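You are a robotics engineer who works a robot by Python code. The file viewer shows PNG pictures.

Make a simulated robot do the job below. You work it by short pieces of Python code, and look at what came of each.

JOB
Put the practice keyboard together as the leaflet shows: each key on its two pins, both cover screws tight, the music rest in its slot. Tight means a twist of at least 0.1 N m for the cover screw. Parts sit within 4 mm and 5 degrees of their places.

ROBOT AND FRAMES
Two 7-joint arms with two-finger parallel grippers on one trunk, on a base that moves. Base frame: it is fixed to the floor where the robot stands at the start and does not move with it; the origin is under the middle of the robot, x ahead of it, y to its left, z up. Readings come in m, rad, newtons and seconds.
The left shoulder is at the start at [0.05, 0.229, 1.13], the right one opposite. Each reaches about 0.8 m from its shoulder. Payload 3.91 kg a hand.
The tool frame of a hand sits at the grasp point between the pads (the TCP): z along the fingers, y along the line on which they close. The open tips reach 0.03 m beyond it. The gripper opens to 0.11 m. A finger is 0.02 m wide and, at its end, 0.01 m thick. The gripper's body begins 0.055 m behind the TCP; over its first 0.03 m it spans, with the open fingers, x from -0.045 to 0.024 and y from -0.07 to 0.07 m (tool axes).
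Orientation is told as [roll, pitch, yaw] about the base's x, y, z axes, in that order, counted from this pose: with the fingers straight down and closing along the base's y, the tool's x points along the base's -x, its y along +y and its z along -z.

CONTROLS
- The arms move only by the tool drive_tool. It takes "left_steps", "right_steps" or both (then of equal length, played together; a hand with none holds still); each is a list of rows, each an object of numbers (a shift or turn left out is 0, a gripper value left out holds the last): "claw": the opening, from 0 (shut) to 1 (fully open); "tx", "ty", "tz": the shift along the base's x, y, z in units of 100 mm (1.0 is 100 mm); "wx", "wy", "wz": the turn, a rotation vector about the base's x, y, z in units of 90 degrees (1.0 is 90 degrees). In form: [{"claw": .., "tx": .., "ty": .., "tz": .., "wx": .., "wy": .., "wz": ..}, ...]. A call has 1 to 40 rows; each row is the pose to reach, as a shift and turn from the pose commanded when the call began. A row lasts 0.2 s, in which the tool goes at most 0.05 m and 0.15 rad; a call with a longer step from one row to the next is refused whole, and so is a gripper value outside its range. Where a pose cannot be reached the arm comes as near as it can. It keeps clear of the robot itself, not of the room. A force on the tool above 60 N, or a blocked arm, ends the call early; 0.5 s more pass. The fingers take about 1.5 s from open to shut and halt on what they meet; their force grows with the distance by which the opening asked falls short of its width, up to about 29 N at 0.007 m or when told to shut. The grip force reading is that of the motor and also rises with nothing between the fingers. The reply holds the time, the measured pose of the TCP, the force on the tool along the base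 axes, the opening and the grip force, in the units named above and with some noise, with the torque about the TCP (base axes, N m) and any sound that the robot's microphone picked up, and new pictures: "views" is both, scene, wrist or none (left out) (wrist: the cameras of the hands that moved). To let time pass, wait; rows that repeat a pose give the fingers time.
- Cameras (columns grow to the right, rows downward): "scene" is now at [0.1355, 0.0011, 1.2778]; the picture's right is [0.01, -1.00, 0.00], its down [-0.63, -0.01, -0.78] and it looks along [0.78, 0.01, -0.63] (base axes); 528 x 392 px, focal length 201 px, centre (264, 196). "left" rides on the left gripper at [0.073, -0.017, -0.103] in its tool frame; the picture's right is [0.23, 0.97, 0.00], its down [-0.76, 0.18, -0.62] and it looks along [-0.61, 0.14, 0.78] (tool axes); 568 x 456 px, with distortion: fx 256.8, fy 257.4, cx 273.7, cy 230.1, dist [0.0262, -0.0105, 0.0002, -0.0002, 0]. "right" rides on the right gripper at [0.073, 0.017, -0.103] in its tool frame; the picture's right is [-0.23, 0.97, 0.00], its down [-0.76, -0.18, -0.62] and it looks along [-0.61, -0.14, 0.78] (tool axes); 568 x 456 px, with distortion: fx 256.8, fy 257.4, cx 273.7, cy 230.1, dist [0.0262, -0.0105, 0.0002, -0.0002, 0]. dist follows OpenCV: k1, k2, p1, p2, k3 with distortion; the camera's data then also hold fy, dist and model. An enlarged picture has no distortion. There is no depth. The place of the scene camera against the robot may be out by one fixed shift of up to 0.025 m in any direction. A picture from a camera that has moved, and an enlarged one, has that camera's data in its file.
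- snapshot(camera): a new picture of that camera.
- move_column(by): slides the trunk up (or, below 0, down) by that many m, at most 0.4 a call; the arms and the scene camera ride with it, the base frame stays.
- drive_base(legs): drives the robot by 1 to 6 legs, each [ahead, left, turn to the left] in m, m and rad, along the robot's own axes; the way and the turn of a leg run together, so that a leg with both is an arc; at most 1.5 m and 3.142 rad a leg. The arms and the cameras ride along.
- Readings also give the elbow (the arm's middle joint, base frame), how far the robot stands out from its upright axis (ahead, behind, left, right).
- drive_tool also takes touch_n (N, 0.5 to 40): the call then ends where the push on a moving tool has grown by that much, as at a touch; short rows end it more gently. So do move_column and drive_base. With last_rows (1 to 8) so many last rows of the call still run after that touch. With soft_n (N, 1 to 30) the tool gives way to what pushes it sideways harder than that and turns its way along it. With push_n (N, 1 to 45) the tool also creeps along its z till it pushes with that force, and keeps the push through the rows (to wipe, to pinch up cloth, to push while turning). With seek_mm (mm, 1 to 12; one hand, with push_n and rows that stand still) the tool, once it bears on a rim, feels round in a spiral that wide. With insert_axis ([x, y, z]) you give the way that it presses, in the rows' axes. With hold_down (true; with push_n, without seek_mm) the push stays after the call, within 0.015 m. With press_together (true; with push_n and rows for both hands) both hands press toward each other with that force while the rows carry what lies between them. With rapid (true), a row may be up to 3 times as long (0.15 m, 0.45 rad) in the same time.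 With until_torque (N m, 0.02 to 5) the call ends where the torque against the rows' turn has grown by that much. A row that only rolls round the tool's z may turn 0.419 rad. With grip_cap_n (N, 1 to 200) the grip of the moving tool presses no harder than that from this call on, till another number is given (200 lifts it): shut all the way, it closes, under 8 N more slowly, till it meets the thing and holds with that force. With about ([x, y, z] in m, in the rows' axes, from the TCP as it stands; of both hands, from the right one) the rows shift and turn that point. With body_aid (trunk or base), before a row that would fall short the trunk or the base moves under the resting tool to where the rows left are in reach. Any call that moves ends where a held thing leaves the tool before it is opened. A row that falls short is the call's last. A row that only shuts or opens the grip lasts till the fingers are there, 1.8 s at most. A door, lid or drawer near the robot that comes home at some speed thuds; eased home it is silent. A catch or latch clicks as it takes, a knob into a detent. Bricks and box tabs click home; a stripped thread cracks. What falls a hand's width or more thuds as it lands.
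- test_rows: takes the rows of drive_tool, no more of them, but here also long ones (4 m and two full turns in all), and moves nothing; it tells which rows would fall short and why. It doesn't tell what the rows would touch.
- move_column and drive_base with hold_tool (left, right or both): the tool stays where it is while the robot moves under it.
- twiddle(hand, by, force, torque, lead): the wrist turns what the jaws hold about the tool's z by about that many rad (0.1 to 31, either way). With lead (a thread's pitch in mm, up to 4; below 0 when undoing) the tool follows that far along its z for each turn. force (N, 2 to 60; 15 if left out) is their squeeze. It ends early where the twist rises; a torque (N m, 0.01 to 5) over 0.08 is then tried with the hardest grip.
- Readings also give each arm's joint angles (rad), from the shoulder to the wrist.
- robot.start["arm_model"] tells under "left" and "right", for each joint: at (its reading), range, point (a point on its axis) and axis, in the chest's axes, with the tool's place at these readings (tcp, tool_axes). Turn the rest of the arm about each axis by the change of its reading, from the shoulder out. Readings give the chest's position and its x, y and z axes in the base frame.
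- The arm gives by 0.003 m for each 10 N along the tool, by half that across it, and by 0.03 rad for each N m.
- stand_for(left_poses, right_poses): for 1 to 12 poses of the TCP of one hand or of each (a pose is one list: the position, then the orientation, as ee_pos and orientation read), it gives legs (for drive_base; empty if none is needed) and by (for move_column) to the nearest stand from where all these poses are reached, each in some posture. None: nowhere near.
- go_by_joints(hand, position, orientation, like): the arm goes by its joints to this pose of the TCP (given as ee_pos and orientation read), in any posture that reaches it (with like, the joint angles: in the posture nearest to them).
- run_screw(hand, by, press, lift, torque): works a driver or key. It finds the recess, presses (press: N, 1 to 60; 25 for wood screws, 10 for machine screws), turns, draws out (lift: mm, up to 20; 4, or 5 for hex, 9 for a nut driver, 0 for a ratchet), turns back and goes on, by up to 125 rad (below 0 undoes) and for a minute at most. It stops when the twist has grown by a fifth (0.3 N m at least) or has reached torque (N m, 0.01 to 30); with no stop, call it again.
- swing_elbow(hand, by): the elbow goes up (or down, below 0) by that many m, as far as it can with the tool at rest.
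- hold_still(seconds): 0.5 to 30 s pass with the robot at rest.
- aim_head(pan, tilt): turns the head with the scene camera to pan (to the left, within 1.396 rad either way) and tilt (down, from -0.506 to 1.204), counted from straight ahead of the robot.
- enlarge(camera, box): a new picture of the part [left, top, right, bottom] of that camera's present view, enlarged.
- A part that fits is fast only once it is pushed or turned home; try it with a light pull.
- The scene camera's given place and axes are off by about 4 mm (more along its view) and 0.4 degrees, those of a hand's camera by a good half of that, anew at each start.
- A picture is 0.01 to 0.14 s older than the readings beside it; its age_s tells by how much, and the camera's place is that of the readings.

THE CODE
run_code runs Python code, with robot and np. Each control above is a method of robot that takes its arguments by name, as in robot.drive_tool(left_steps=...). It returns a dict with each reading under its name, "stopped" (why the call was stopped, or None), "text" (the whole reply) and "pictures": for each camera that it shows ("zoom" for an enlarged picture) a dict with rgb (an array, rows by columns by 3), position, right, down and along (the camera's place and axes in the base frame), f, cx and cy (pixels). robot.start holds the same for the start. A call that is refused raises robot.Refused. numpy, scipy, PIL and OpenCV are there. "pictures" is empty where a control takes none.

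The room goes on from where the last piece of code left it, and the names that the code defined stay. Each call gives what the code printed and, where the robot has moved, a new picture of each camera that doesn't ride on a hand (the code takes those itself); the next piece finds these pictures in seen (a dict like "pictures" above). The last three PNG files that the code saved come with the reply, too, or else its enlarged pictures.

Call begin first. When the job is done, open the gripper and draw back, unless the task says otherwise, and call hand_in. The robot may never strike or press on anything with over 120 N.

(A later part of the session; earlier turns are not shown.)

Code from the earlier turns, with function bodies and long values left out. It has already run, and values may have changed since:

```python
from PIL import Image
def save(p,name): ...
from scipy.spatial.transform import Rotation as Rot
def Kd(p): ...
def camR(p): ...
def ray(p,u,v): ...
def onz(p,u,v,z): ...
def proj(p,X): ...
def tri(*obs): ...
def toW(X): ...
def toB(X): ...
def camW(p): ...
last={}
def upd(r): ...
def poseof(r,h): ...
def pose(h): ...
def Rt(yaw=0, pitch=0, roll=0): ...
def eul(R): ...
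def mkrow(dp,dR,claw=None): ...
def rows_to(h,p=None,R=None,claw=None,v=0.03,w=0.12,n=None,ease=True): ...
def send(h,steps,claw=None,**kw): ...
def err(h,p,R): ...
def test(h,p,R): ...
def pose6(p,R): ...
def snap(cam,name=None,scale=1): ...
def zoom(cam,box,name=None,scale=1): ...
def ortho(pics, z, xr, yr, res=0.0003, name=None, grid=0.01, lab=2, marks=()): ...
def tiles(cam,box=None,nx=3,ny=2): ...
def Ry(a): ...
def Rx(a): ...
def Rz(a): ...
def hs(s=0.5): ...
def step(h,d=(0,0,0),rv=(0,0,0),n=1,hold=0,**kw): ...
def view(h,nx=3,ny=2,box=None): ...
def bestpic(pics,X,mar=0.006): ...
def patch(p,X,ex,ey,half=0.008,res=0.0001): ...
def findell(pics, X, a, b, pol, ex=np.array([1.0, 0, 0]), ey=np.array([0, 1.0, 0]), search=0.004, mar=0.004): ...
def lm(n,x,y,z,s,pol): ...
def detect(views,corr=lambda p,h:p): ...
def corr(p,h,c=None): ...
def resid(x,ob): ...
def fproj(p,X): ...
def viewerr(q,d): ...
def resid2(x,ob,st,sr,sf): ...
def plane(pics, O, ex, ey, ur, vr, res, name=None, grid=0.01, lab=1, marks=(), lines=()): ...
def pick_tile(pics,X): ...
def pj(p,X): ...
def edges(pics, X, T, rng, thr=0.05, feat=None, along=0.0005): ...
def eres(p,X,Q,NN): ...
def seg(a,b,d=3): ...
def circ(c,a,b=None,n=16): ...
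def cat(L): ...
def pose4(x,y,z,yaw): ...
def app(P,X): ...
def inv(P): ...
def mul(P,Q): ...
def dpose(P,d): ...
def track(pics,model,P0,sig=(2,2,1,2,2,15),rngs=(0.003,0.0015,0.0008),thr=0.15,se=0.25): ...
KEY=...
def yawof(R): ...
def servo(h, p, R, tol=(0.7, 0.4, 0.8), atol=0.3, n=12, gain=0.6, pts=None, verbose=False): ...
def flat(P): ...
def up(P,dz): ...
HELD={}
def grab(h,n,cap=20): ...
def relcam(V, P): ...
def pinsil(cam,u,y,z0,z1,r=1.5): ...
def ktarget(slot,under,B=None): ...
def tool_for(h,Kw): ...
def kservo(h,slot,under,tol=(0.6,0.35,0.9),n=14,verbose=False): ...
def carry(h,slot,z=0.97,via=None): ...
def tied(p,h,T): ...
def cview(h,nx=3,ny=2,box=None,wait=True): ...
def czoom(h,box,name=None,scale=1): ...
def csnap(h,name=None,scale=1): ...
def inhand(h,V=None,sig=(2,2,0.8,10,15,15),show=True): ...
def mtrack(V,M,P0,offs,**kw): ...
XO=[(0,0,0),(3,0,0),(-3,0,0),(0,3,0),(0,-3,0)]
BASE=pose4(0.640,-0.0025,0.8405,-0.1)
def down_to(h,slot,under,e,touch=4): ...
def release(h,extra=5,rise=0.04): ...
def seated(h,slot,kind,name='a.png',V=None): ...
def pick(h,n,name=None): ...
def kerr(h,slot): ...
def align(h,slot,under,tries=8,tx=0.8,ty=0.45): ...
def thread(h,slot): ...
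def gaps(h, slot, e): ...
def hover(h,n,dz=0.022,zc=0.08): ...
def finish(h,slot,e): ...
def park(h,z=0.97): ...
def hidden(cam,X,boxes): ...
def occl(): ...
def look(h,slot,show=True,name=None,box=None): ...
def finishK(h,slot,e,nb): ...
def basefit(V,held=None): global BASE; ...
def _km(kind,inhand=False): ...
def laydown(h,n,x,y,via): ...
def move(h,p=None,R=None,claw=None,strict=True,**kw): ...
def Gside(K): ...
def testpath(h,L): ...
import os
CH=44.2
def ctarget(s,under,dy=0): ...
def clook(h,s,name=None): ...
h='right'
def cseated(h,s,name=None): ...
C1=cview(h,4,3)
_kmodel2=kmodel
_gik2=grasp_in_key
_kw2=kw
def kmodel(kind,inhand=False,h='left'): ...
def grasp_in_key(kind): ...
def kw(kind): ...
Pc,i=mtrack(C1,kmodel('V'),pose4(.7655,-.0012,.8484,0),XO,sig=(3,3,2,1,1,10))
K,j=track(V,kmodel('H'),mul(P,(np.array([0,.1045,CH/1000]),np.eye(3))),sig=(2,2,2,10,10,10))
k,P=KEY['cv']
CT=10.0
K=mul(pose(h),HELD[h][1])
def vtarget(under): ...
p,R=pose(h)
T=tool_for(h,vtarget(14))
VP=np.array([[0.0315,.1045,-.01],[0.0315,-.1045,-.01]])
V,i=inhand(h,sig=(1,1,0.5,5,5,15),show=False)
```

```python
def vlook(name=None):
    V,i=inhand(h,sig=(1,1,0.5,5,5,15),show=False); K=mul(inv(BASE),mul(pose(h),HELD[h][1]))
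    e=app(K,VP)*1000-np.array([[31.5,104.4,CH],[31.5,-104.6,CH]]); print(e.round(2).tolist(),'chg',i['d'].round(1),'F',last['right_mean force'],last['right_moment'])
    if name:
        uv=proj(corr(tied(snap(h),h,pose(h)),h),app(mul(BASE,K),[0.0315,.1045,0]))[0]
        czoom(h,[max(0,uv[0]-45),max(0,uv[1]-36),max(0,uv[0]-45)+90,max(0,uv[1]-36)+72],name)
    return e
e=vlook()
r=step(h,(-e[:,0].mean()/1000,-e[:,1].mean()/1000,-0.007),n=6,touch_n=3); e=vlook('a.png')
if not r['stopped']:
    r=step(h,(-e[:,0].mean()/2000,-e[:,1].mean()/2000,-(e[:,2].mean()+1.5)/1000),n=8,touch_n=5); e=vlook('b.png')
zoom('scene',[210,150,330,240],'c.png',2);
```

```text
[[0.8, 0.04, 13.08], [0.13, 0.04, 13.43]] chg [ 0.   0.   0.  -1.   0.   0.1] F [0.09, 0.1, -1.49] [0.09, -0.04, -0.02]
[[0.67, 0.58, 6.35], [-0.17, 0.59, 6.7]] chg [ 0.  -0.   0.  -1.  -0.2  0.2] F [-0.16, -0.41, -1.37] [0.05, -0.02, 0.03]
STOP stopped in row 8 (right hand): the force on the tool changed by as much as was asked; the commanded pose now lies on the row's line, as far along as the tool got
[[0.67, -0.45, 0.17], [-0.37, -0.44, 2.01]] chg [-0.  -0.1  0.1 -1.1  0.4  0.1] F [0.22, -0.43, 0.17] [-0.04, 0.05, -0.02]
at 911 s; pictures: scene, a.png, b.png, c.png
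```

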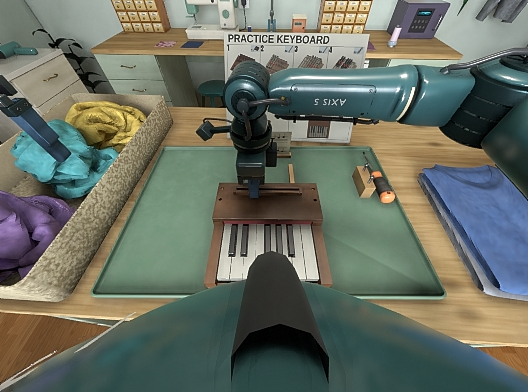

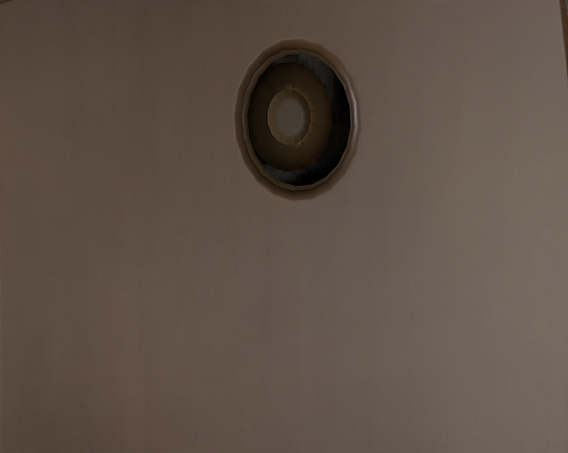

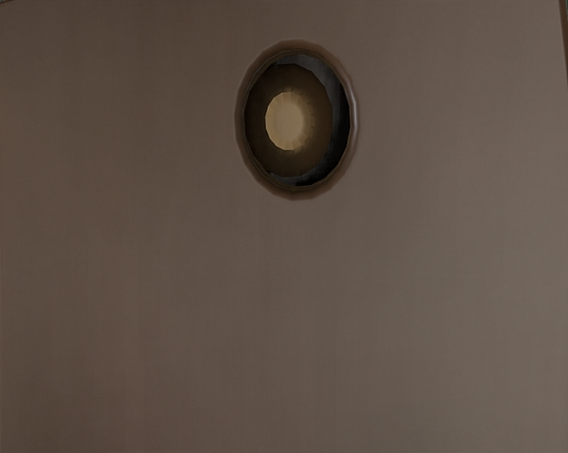

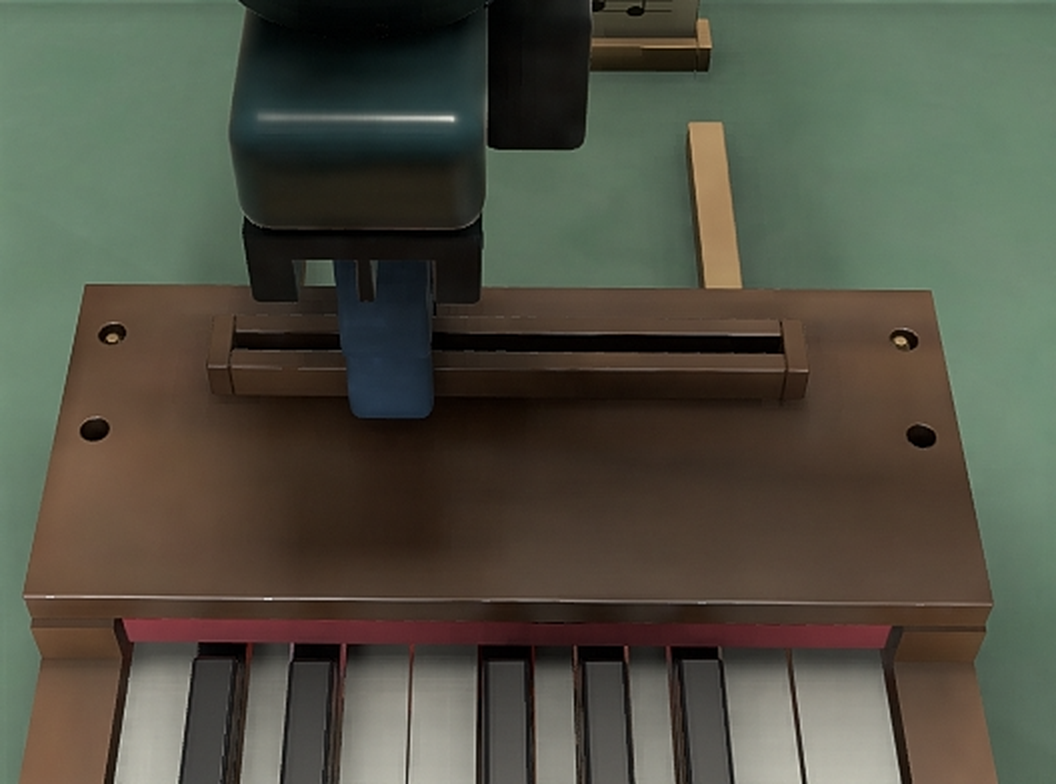

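```python
r=step(h,(0,0,-0.003),n=4,touch_n=8); hs(); print(last['right_mean force'])
send(h,[(np.zeros(3),np.zeros(3))]*3,claw=26/110); hs(0.5); step(h,(0,0,0.03),n=4)
move(h,[0.62,-0.05,1.02],Rt(-135),claw=1.0,quiet=True); move(h,[0.62,0.0,1.02],Rt(180),quiet=True)
V=cview(h,4,3); Pc,i=mtrack(V,kmodel('V'),vtarget(0),XO,sig=(3,3,2,10,10,10)); print('cover',Pc[0],i['d'].round(2),i['n'],i['N'])
ortho(relcam(V,Pc),0,(-0.17,0.06),(-0.125,0.125),0.0003,'a.png')
move(h,[0.76,-0.22,1.0],Rt(180),quiet=True); W1=cview(h,4,3)
move(h,[0.80,-0.30,1.0],Rt(180),quiet=True); W2=cview(h,4,3); print(W1[0]['position'],W2[0]['position'])
ortho(W1,0.89,(0.66,0.90),(-0.35,-0.23),0.00022,'b.png'); ortho(W2,0.89,(0.66,0.90),(-0.35,-0.23),0.00022,'c.png')
a=np.hstack([np.array(Image.open(n)) for n in('b.png','c.png')]); Image.fromarray(a).save('b.png')
zoom('scene',[345,145,405,210],'c.png',2);
```

```text
[0.28, -0.65, 6.05]
cover [ 0.6392 -0.0029  0.8968] [-0.63 -1.13  1.55  0.44  1.2  -6.53] 251 304
[ 0.8356 -0.2353  1.104 ] [ 0.8754 -0.3143  1.1026]
at 925 s; pictures: scene, a.png, b.png, c.png
```

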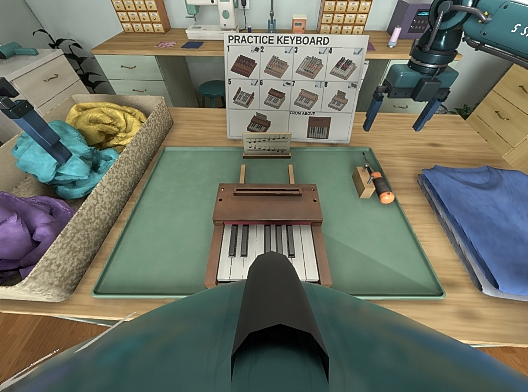

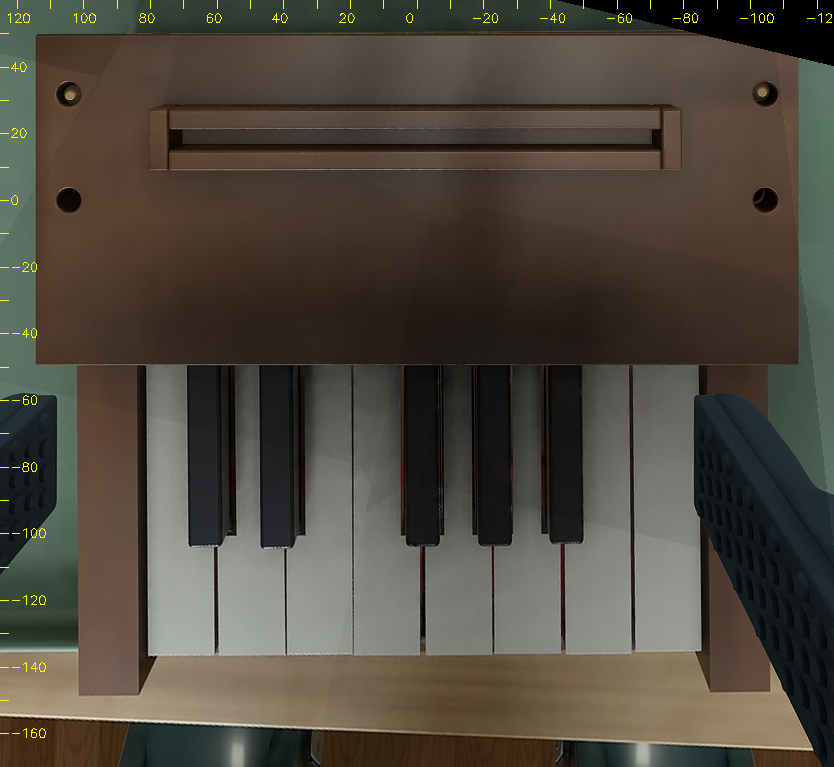

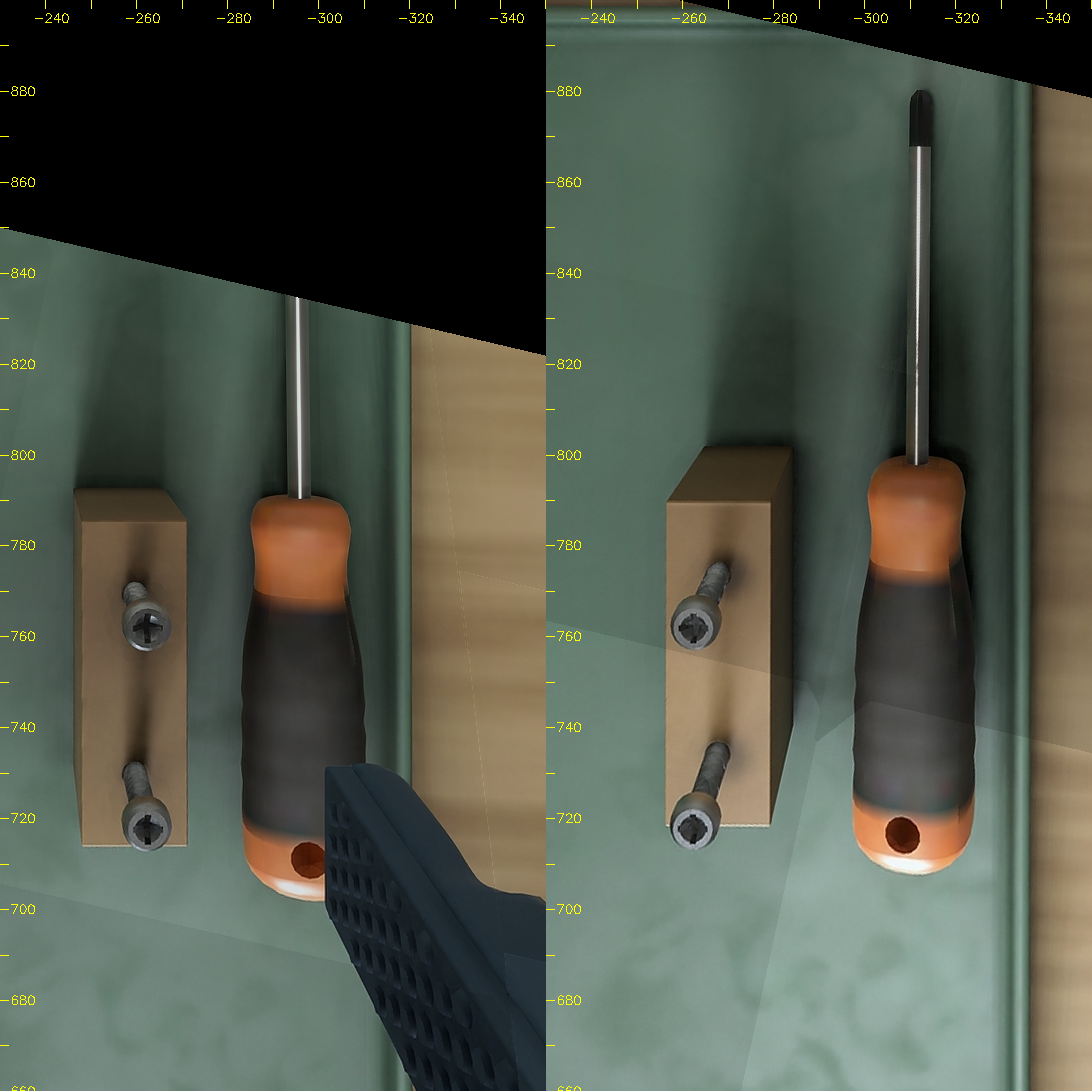

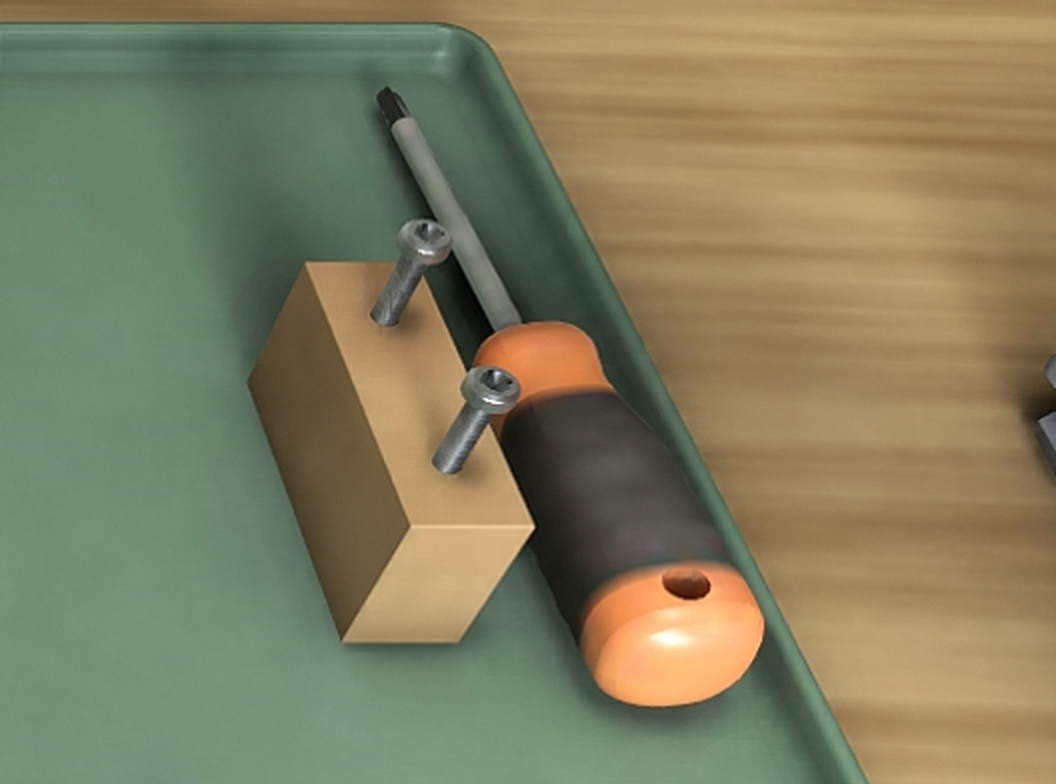

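```python
COV=flat(Pc)
SC=[np.array([.7178,-.2623,.890]),np.array([.7617,-.2623,.890])]
def findhead(V,X):
    M=cat([circ((0,0,-1.2),5.15,n=32)]); P,i=mtrack(V,M,(X,np.eye(3)),[(0,0,0),(1.5,0,0),(-1.5,0,0),(0,1.5,0),(0,-1.5,0)],sig=(2,2,0.05,.1,.1,.1),rngs=(0.0015,0.001,0.0008))
    return P[0],i
def getscrew(h,X):
    G=(X+[0,0,0.024],Rt(180))
    move(h,*up(G,0.06),claw=21/110,quiet=True); move(h,*up(G,0.018),v=0.01,quiet=True)
    V=cview(h,4,3); X2,i=findhead(V,X); print('head',X2,i['d'][:3].round(2),i['n'])
    ortho(V,X[2]-0.001,(X[0]-0.025,X[0]+0.025),(X[1]-0.025,X[1]+0.025),0.00012,'b.png',marks=[X2])
    return X2
X2=getscrew(h,SC[0])
```

```text
head [ 0.7201 -0.2613  0.89  ] [2.26 0.96 0.  ] 20
at 929 s; pictures: scene, b.png
```

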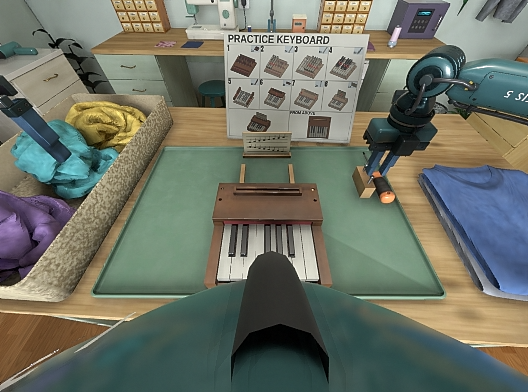

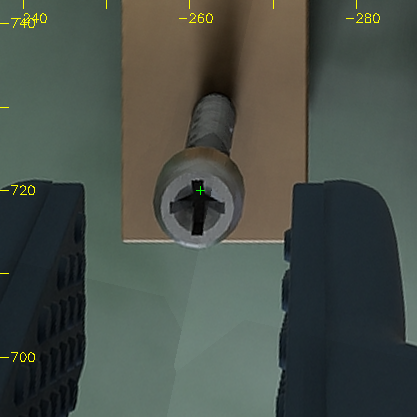

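```python
def takescrew(h,X):
    G=(X+[0,0,0.0235],Rt(180))
    r=move(h,*G,v=0.004,touch_n=4,quiet=True); assert not r['stopped']
    print(servo(h,*G,tol=(1.0,0.45,0.8),n=10))
    send(h,[(np.zeros(3),np.zeros(3))]*2,claw=0.0,grip_cap_n=200); hs(0.5); print(last[h+'_opening'],last[h+'_grasp_force'],last[h+'_mean force'])
    SH=app(inv(pose(h)),X); print('head in tool',SH*1000)
    for k in range(3):
        r=step(h,(0,0,0.018),n=6,touch_n=6); hs(); print(last[h+'_mean force'],last[h+'_opening'])
        if r['stopped']: break
    return SH
SH=takescrew(h,np.array([.7182,-.2612,.890]))
zoom('scene',[335,120,425,200],'a.png',2); czoom(h,[180,60,360,204],'b.png',1.5);
```

```text
(np.True_, 6, array([[-0.9876, -0.3799, -0.2   ]]))
0.0096 29.3 [0.05, 0.21, 0.23]
head in tool [ 0.9318 -0.4055 23.2929]
[-0.15, 0.12, -0.01] 0.0096
[0.39, 0.22, 0.15] 0.0096
[-0.13, -0.1, 0.09] 0.0096
at 941 s; pictures: scene, a.png, b.png
```

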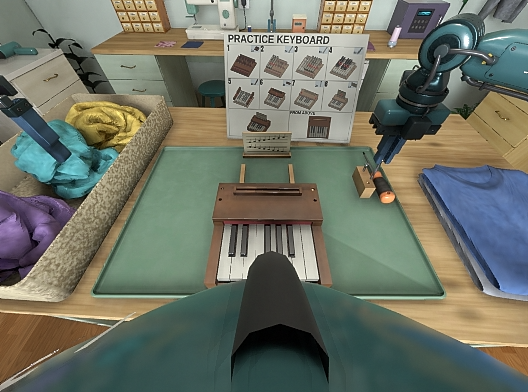

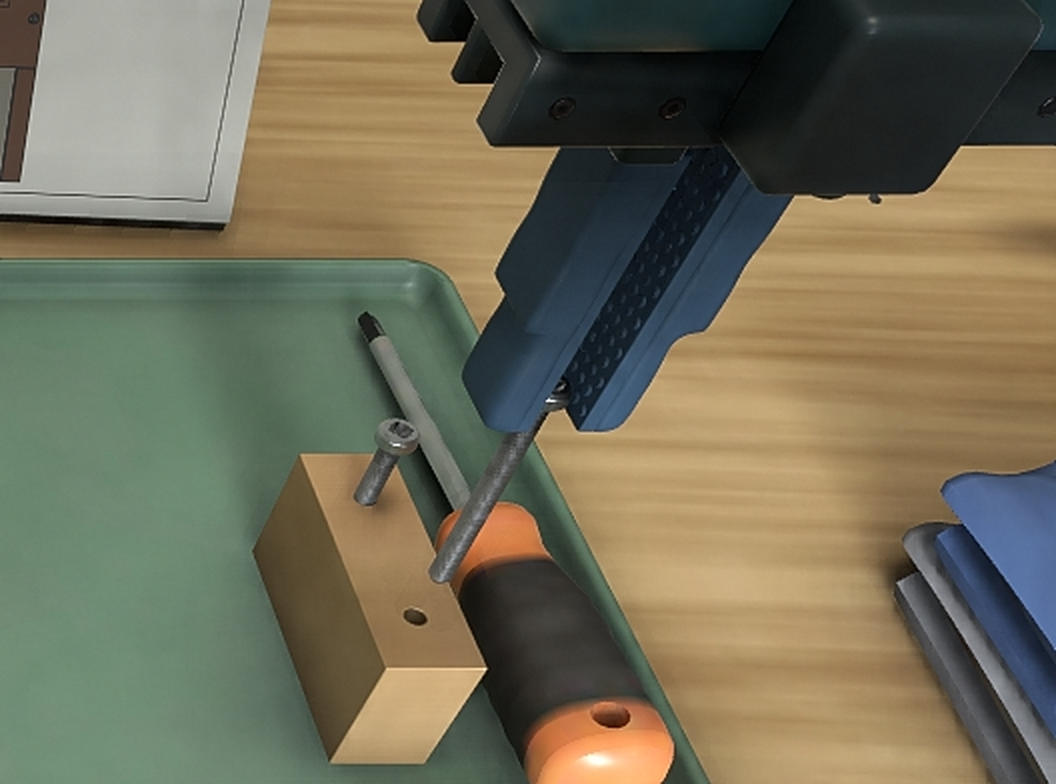

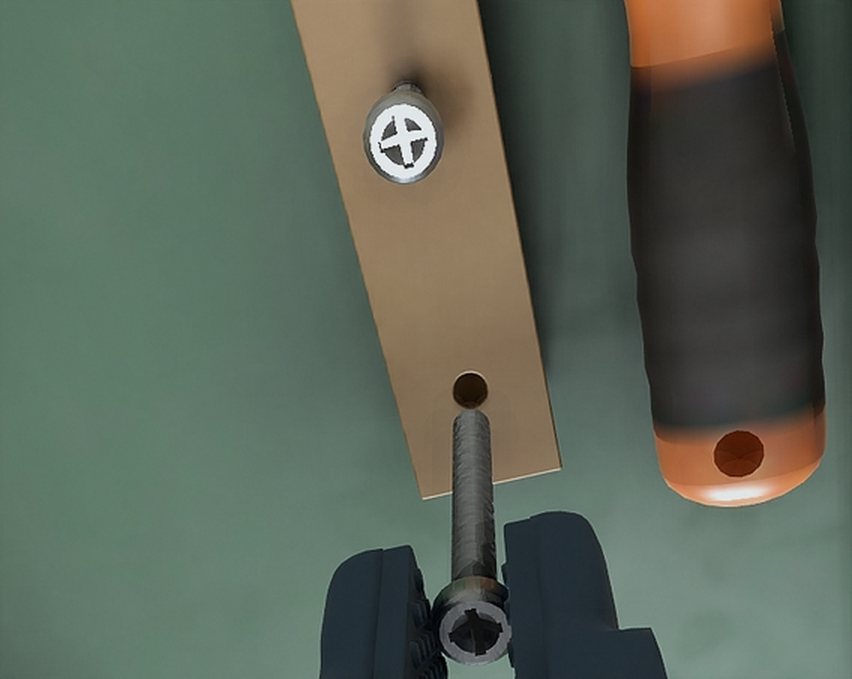

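```python
SL=0.064
def holeW(s): return app(COV,[0,s*0.1045,0])
TIPT=SH+np.array([0,0,SL])
def tip_to(h,X,R=None,**kw):
    R=Rt(180) if R is None else R
    return move(h,np.array(X)-R@TIPT,R,**kw)
p,R=pose(h); move(h,[p[0],p[1],1.02],R,quiet=True)
tip_to(h,holeW(1)+[0,0,0.035],quiet=True); tip_to(h,holeW(1)+[0,0,0.008],v=0.006,quiet=True)
def scenecal(Xc,half=45):
    S=snap('scene'); uv=proj(S,Xc)[0]; c=proj(S,COV[0])[0]
    V=tiles('scene',[c[0]-66,c[1]-30,c[0]+66,c[1]+30],2,1)
    best=None
    for o in [(a,b,0) for a in(-8,-4,0,4,8) for b in(-6,-3,0,3,6)]:
        P,i=track(V,kmodel('V'),(COV[0]+np.array(o)/1000+SOFF,COV[1]),sig=(10,10,10,8,8,10),rngs=(0.003,0.002,0.0012),thr=0.05,se=0.3)
        if best is None or i['n']>best[1]['n']: best=(P,i)
    return best,V
SOFF=np.zeros(3)
(Ps,i),Vs=scenecal(holeW(1)); print('scene cover',(Ps[0]-COV[0])*1000,i['d'][3:],i['n'],i['N'])
Vh=cview(h); Ph,i=mtrack(Vh,kmodel('V'),COV,XO,sig=(2,2,1,2,2,5)); print('hand cover',(Ph[0]-COV[0])*1000,i['n'])
def sideviews(Vlist,Plist,c,names,ur=(-0.01,0.03)):
    ims=[]
    for V,P in zip(Vlist,Plist):
        ortho(relcam(V,P),0,(-0.025,0.025),(c-0.02,c+0.02),0.00008,'t.png',grid=0.002,lab=5,marks=[[0,c,0]]); ims.append(np.array(Image.open('t.png')))
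    os.remove('t.png'); Image.fromarray(np.hstack(ims)).save(names)
sideviews([Vh,Vs],[Ph,Ps],0.1045,'a.png'); print(relcam(Vh,Ph)[0]['position'],relcam(Vs,Ps)[0]['position'],app(inv(Ph),app(pose(h),TIPT)))
```

```text
scene cover [-3.3947 -3.752   8.7268] [ -1.4346 -11.1741  -1.9203] 266 304
hand cover [ 1.2422  0.3922 -0.9408] 175
[0.0737 0.0907 0.1991] [-0.2655  0.0044  0.3529] [-0.0007  0.1048  0.0076]
at 948 s; pictures: scene, a.png
```

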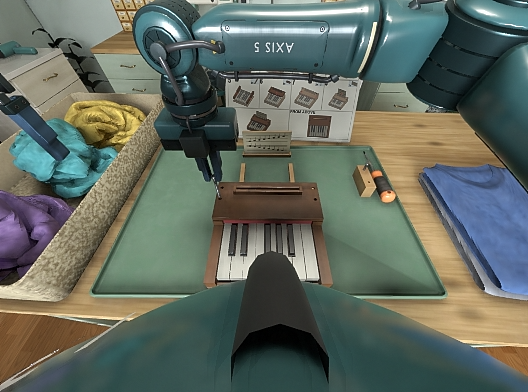

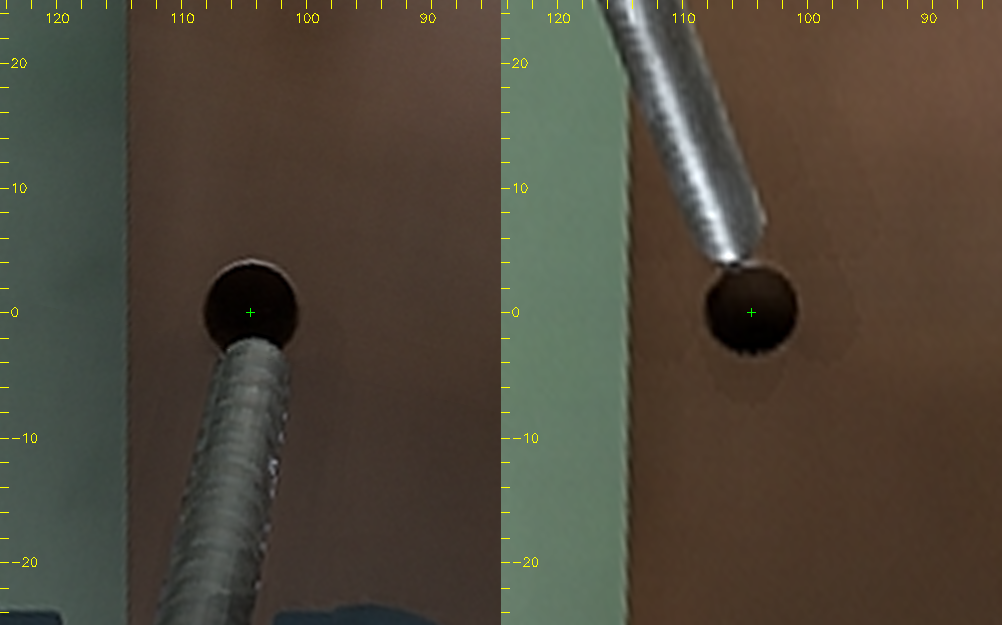

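```python
SOFF=Ps[0]-COV[0]
TIPT=TIPT+np.array([-0.00015,0.00115,-0.0017])
def tiperr(h,s):
    V=cview(h); P,i=mtrack(V,kmodel('V'),COV,XO,sig=(2,2,1,2,2,5))
    e=(app(inv(P),app(pose(h),TIPT))-[0,s*0.1045,0])*1000; print('tip',e.round(2),i['n'],last[h+'_mean force']); return e,V,P
def feed(h,s):
    e,V,P=tiperr(h,s)
    for k in range(5):
        if k and np.hypot(e[0],e[1])<0.8: break
        step(h,(-e[0]/1000*0.8,-e[1]/1000*0.8,(3.5-e[2])/1000*0.8),n=4); e,V,P=tiperr(h,s)
    for dz in(7,8,12,14,30):
        fz=(app(inv(P),app(pose(h),[0,0,0.03]))[2])*1000
        dz=min(dz,fz-1.3)
        if dz<0.5: break
        r=step(h,(-e[0]/2000,-e[1]/2000,-dz/1000),n=int(dz/1.5)+1,touch_n=3); e,V,P=tiperr(h,s)
        if r['stopped']: break
    print('fingertips over cover',(app(inv(P),app(pose(h),[0,0,0.03]))[2])*1000)
    return e
e=feed(h,1)
uv=proj(snap('scene'),holeW(1)+SOFF)[0]; zoom('scene',[uv[0]-30,uv[1]-30,uv[0]+30,uv[1]+15],'a.png',1.3); czoom(h,[180,60,360,204],'b.png',1.2);
```

```text
tip [-0.86 -0.82  9.4 ] 177 [0.29, -0.14, -0.12]
tip [-0.77 -0.86  4.88] 176 [0.21, -0.19, -0.47]
tip [0.25 0.26 3.82] 182 [0.2, -0.15, -0.31]
tip [ 0.01  0.23 -3.34] 175 [-0.05, 0.0, -0.02]
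tip [ -0.22   0.45 -10.86] 175 [0.06, 0.08, -0.21]
tip [ -0.09  -0.83 -23.44] 162 [-0.26, 0.09, -0.14]
tip [  0.01   0.23 -37.23] 151 [0.32, 0.15, -0.05]
tip [ -0.15   0.08 -54.  ] 142 [0.2, -0.62, -0.33]
fingertips over cover 1.5865900426872415
at 965 s; pictures: scene, a.png, b.png
```

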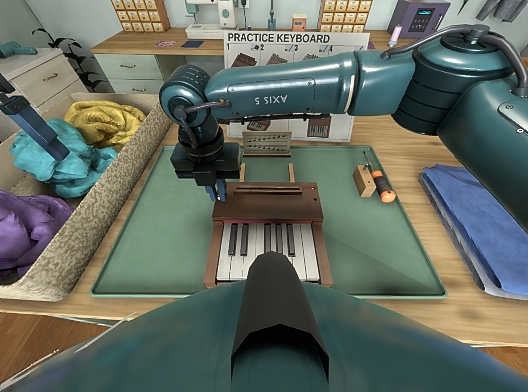

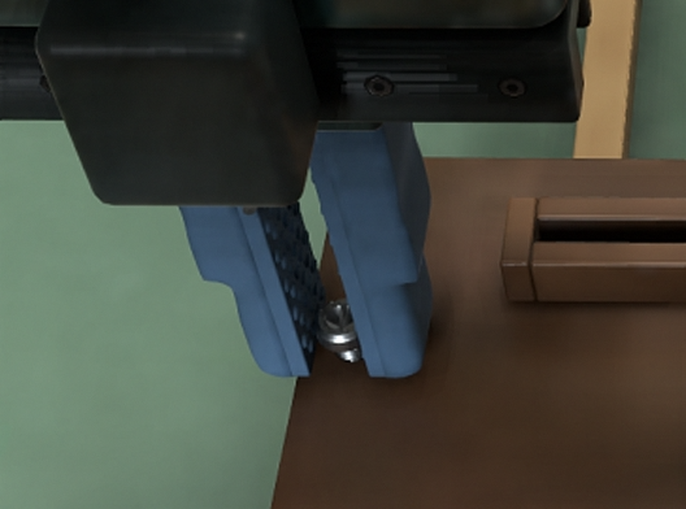

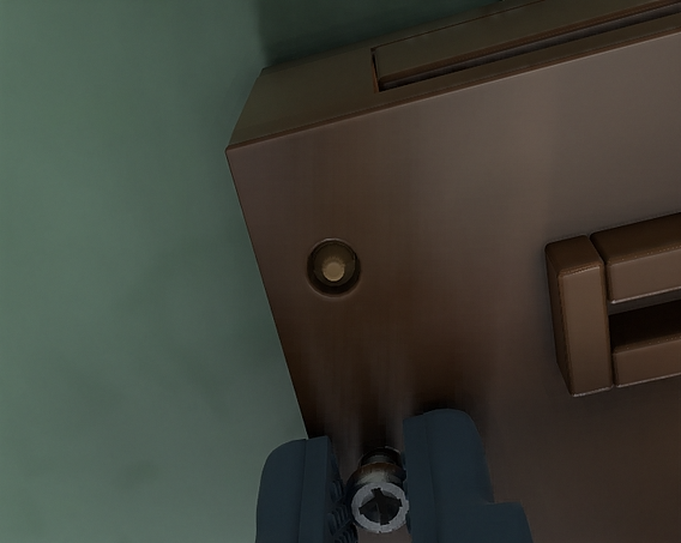

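```python
r=send(h,[(np.zeros(3),np.zeros(3))]*3,claw=18/110); r2=hs(0.5); step(h,(0,0,0.03),n=4)
Vh=cview(h,4,3); Ph,i=mtrack(Vh,kmodel('V'),COV,XO,sig=(2,2,1,2,2,5))
(Ps,i),Vs=scenecal(holeW(1))
sideviews([Vh,Vs],[Ph,Ps],0.1045,'a.png'); print(relcam(Vh,Ph)[0]['position'],relcam(Vs,Ps)[0]['position'])
park(h,1.0); X2=getscrew(h,SC[1])
```

```text
[0.0742 0.0915 0.1657] [-0.2655  0.0043  0.3529]
head [ 0.7635 -0.2631  0.89  ] [ 1.8  -0.78  0.  ] 19
at 974 s; pictures: scene, a.png, b.png
```

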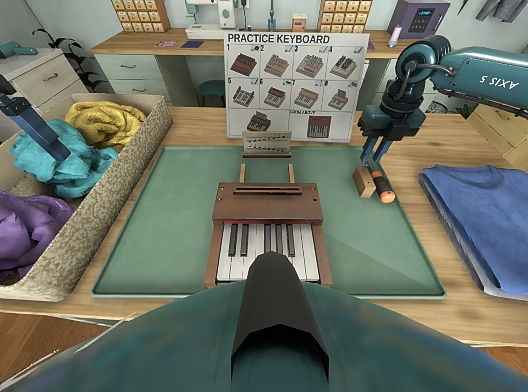

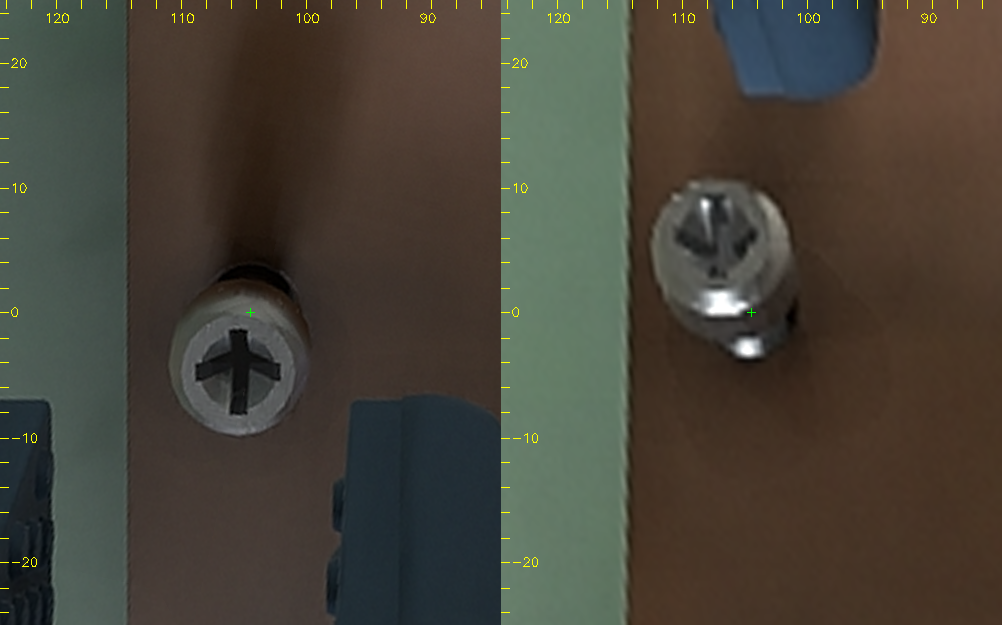

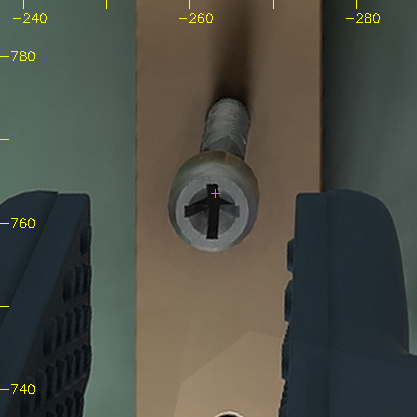

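```python
SH=takescrew(h,np.array([.7618,-.2628,.890]))
TIPT=np.array([SH[0],0.0003,SH[2]+0.0623])
p,R=pose(h); move(h,[p[0],p[1],1.02],R,quiet=True)
tip_to(h,holeW(-1)+[0,0,0.035],quiet=True); tip_to(h,holeW(-1)+[0,0,0.007],v=0.006,quiet=True)
(Ps,i),Vs=scenecal(holeW(-1)); print('scene cover',(Ps[0]-COV[0])*1000,i['d'][3:],i['n'],i['N'])
Vh=cview(h); Ph,i=mtrack(Vh,kmodel('V'),COV,XO,sig=(2,2,1,2,2,5)); print('hand cover',(Ph[0]-COV[0])*1000,i['n'])
sideviews([Vh,Vs],[Ph,Ps],-0.1045,'a.png'); print(relcam(Vh,Ph)[0]['position'],relcam(Vs,Ps)[0]['position'],app(inv(Ph),app(pose(h),TIPT)))
```

```text
(np.False_, 10, array([[-0.9188,  1.1705, -1.1   ]]))
0.0095 28.8 [0.05, 0.16, 0.22]
head in tool [ 0.9274  1.0964 22.4034]
[-0.07, -0.06, -0.1] 0.0095
[0.28, 0.07, -0.07] 0.0095
[0.33, -0.25, -0.57] 0.0095
right at [ 0.6392 -0.1086  1.0142] eul [   0.23    0.06 -179.97] err [ 1.6 -1.5 -2.3] [-0.23 -0.06  0.03] F [-0.1, -0.1, 0.0] op 0.0095
scene cover [-3.2677 -3.6309  8.6916] [ -1.9357 -11.2413  -2.3242] 262 304
hand cover [ 2.2871  0.2527 -0.0718] 217
[ 0.0715 -0.1184  0.1973] [-0.2655  0.0041  0.3599] [-0.0031 -0.1044  0.0085]
at 994 s; pictures: scene, a.png
```

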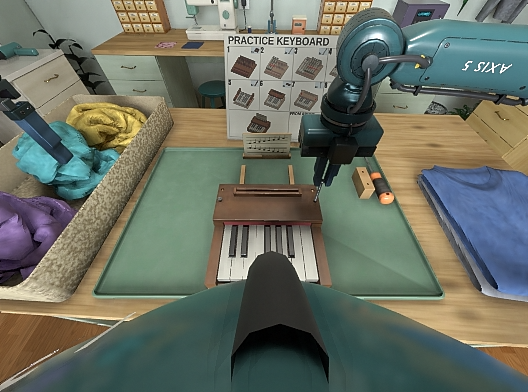

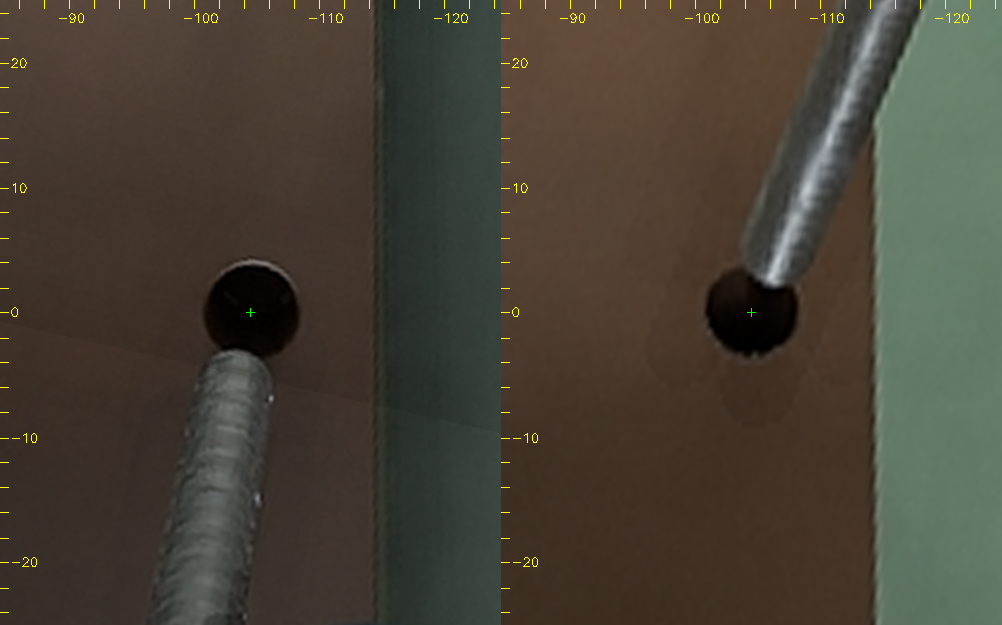

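```python
TIPT=TIPT+np.array([0.0009,-0.0004,-0.0002])
e=feed(h,-1)
assert e[2]<-48
r=send(h,[(np.zeros(3),np.zeros(3))]*3,claw=18/110); r2=hs(0.5); step(h,(0,0,0.03),n=4)
Vh=cview(h,4,3); Ph,i=mtrack(Vh,kmodel('V'),COV,XO,sig=(2,2,1,2,2,5))
(Ps,i),Vs=scenecal(holeW(-1))
sideviews([Vh,Vs],[Ph,Ps],-0.1045,'a.png'); print(relcam(Vh,Ph)[0]['position'],relcam(Vs,Ps)[0]['position'])
park(h,1.0); move(h,[0.76,-0.30,0.97],Rt(180),claw=0.8,quiet=True); W3=cview(h,4,3); print(W3[0]['position'])
move(h,[0.70,-0.30,0.97],Rt(-90),quiet=True); move(h,[0.78,-0.325,0.97],Rt(0),quiet=True); W4=cview(h,4,3); print(W4[0]['position'])
ortho(W3,0.842,(0.66,0.90),(-0.36,-0.24),0.00022,'b.png'); ortho(W4,0.842,(0.66,0.90),(-0.36,-0.24),0.00022,'c.png')
a=np.hstack([np.array(Image.open(n)) for n in('b.png','c.png')]); Image.fromarray(a).save('b.png'); os.remove('c.png')
```

```text
tip [-2.17  0.47  8.79] 222 [-0.2, 0.12, 0.15]
tip [-0.43  0.45  5.13] 215 [-0.16, -0.35, -0.2]
tip [ 0.29  0.72 -2.51] 232 [-0.15, -0.06, -0.19]
tip [  0.54  -0.24 -10.52] 188 [0.0, 0.23, -0.25]
tip [ -0.19  -0.09 -22.31] 187 [0.2, -0.3, 0.07]
tip [  0.04   0.95 -36.59] 158 [-0.31, 0.03, -0.35]
tip [  0.25   0.59 -53.11] 157 [-0.21, 0.28, -0.41]
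fingertips over cover 1.3933454402486056
[ 0.0741 -0.1187  0.1662] [-0.2654  0.0038  0.3598]
[ 0.837  -0.3123  1.0738]
[ 0.7048 -0.3086  1.0729]
at 1023 s; pictures: scene, a.png, b.png
```

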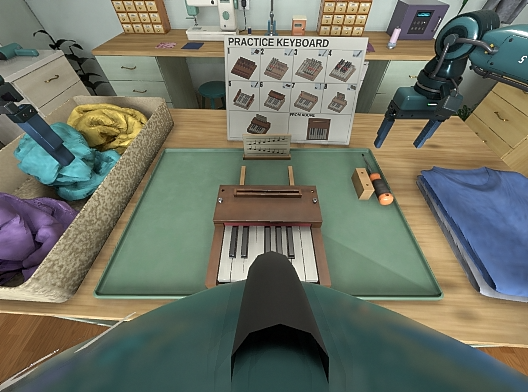

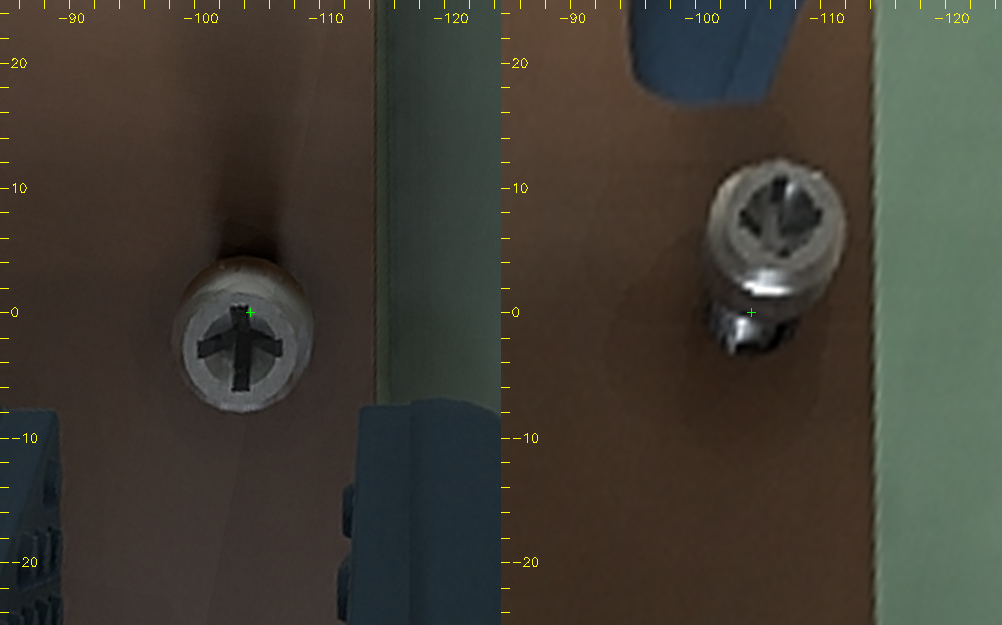

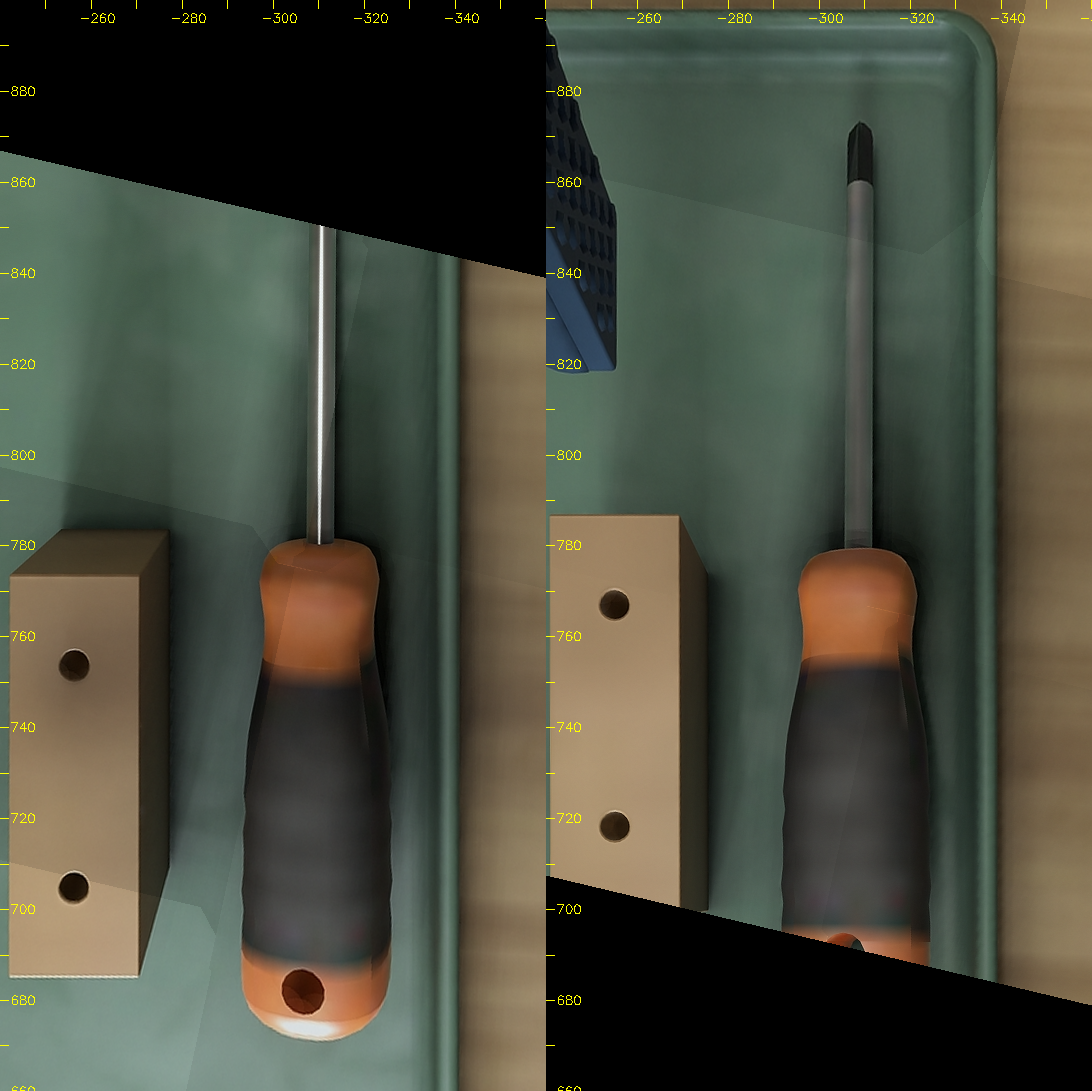

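```python
DN=np.array([0.762,-0.3088,0.8425])   # neck of the driver as it lies
GD=(DN+[0,0,0.0245],Rt(-0.4))
RH=Rx(90)@Rt(-90)
for N in ([0.65,-0.12,1.05],[0.65,0.0,1.05],[0.68,-0.05,1.07]):
    N=np.array(N); T=(N-RH@[0,0,0.0245],RH)
    print(N,testpath('right',[GD,up(GD,0.17),([0.68,-0.2,1.05],Rt(-90)),T]))
    print('  L',testpath('left',[(N+[0,0.1,0.16],Rt(180)),(N+[0,0,0.13],Rt(180)),(N+[0,0,0.052],Rt(180))]))
move(h,*up(GD,0.06),claw=32/110,quiet=True); move(h,*up(GD,0.028),v=0.01,quiet=True)
V=cview(h,4,3); print(V[0]['position'],pose(h)[0]); ortho(V,0.8425,(0.68,0.82),(-0.36,-0.25),0.00016,'a.png',marks=[DN]);
```

```text
[ 0.65 -0.12  1.05] every row is in reach
  L every row is in reach
[0.65 0.   1.05] every row is in reach
  L every row is in reach
[ 0.68 -0.05  1.07] every row is in reach
  L every row is in reach
[ 0.6865 -0.2946  0.9985] [ 0.7622 -0.3093  0.8945]
at 1026 s; pictures: scene, a.png
```

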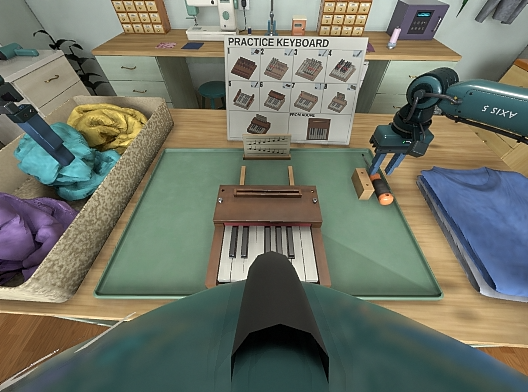

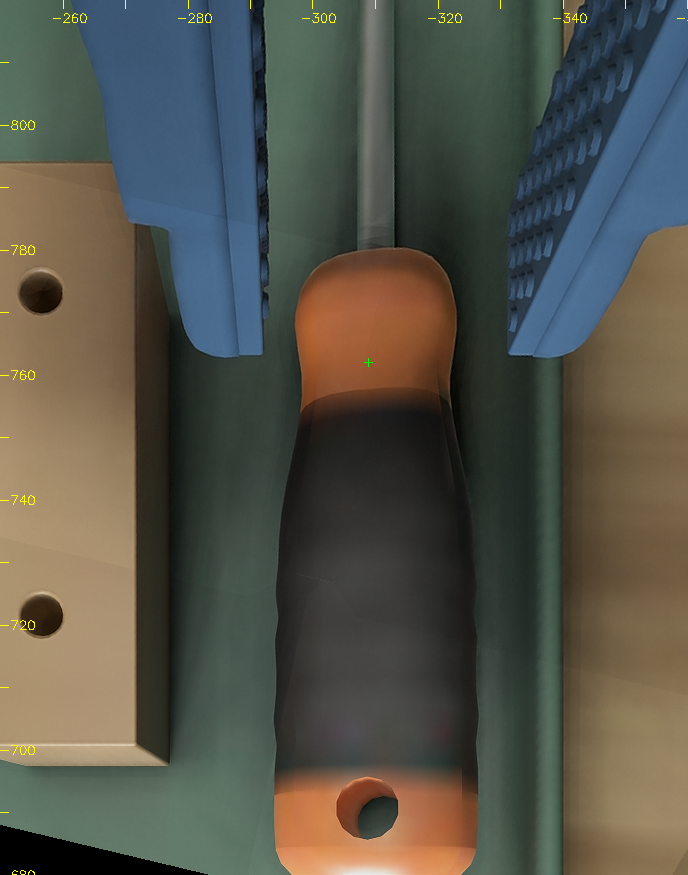

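```python
DN=np.array([0.7615,-0.3098,0.8425]); GD=(DN+[0,0.0006,0.0235],Rt(-0.4))
r=move(h,*GD,v=0.004,touch_n=4); print(r['stopped'])
assert pose(h)[0][2]<0.8695
send(h,[(np.zeros(3),np.zeros(3))]*2,claw=0.0,grip_cap_n=200); hs(0.5); print(last[h+'_opening'],last[h+'_grasp_force'],last[h+'_mean force'])
DPICK=pose(h); print(DPICK[0])
step(h,(0,0,0.012),n=4); hs(1); print(last[h+'_opening'],last[h+'_mean force'],last[h+'_moment'])
step(h,(0,0,0.04),n=5); hs(1)
V=cview(h,4,3); T=pose(h); ortho(V,T[0][2]-0.0235,(0.66,0.80),(-0.36,-0.26),0.0002,'a.png',marks=[T[0]]);
zoom('scene',[335,130,425,215],'b.png',1.5);
```

```text
right at [ 0.762  -0.309   0.8655] eul [-0.11  0.06 -0.11] err [ 0.5  0.2 -0.5] [-0.11  0.06  0.29] F [-0.2, 0.5, -1.1] op 0.0318
None
0.0264 29.0 [-0.26, -0.29, 0.4]
[ 0.762  -0.3092  0.8655]
0.0264 [0.01, -0.11, -0.94] [-0.01, -0.02, -0.04]
at 1035 s; pictures: scene, a.png, b.png
```

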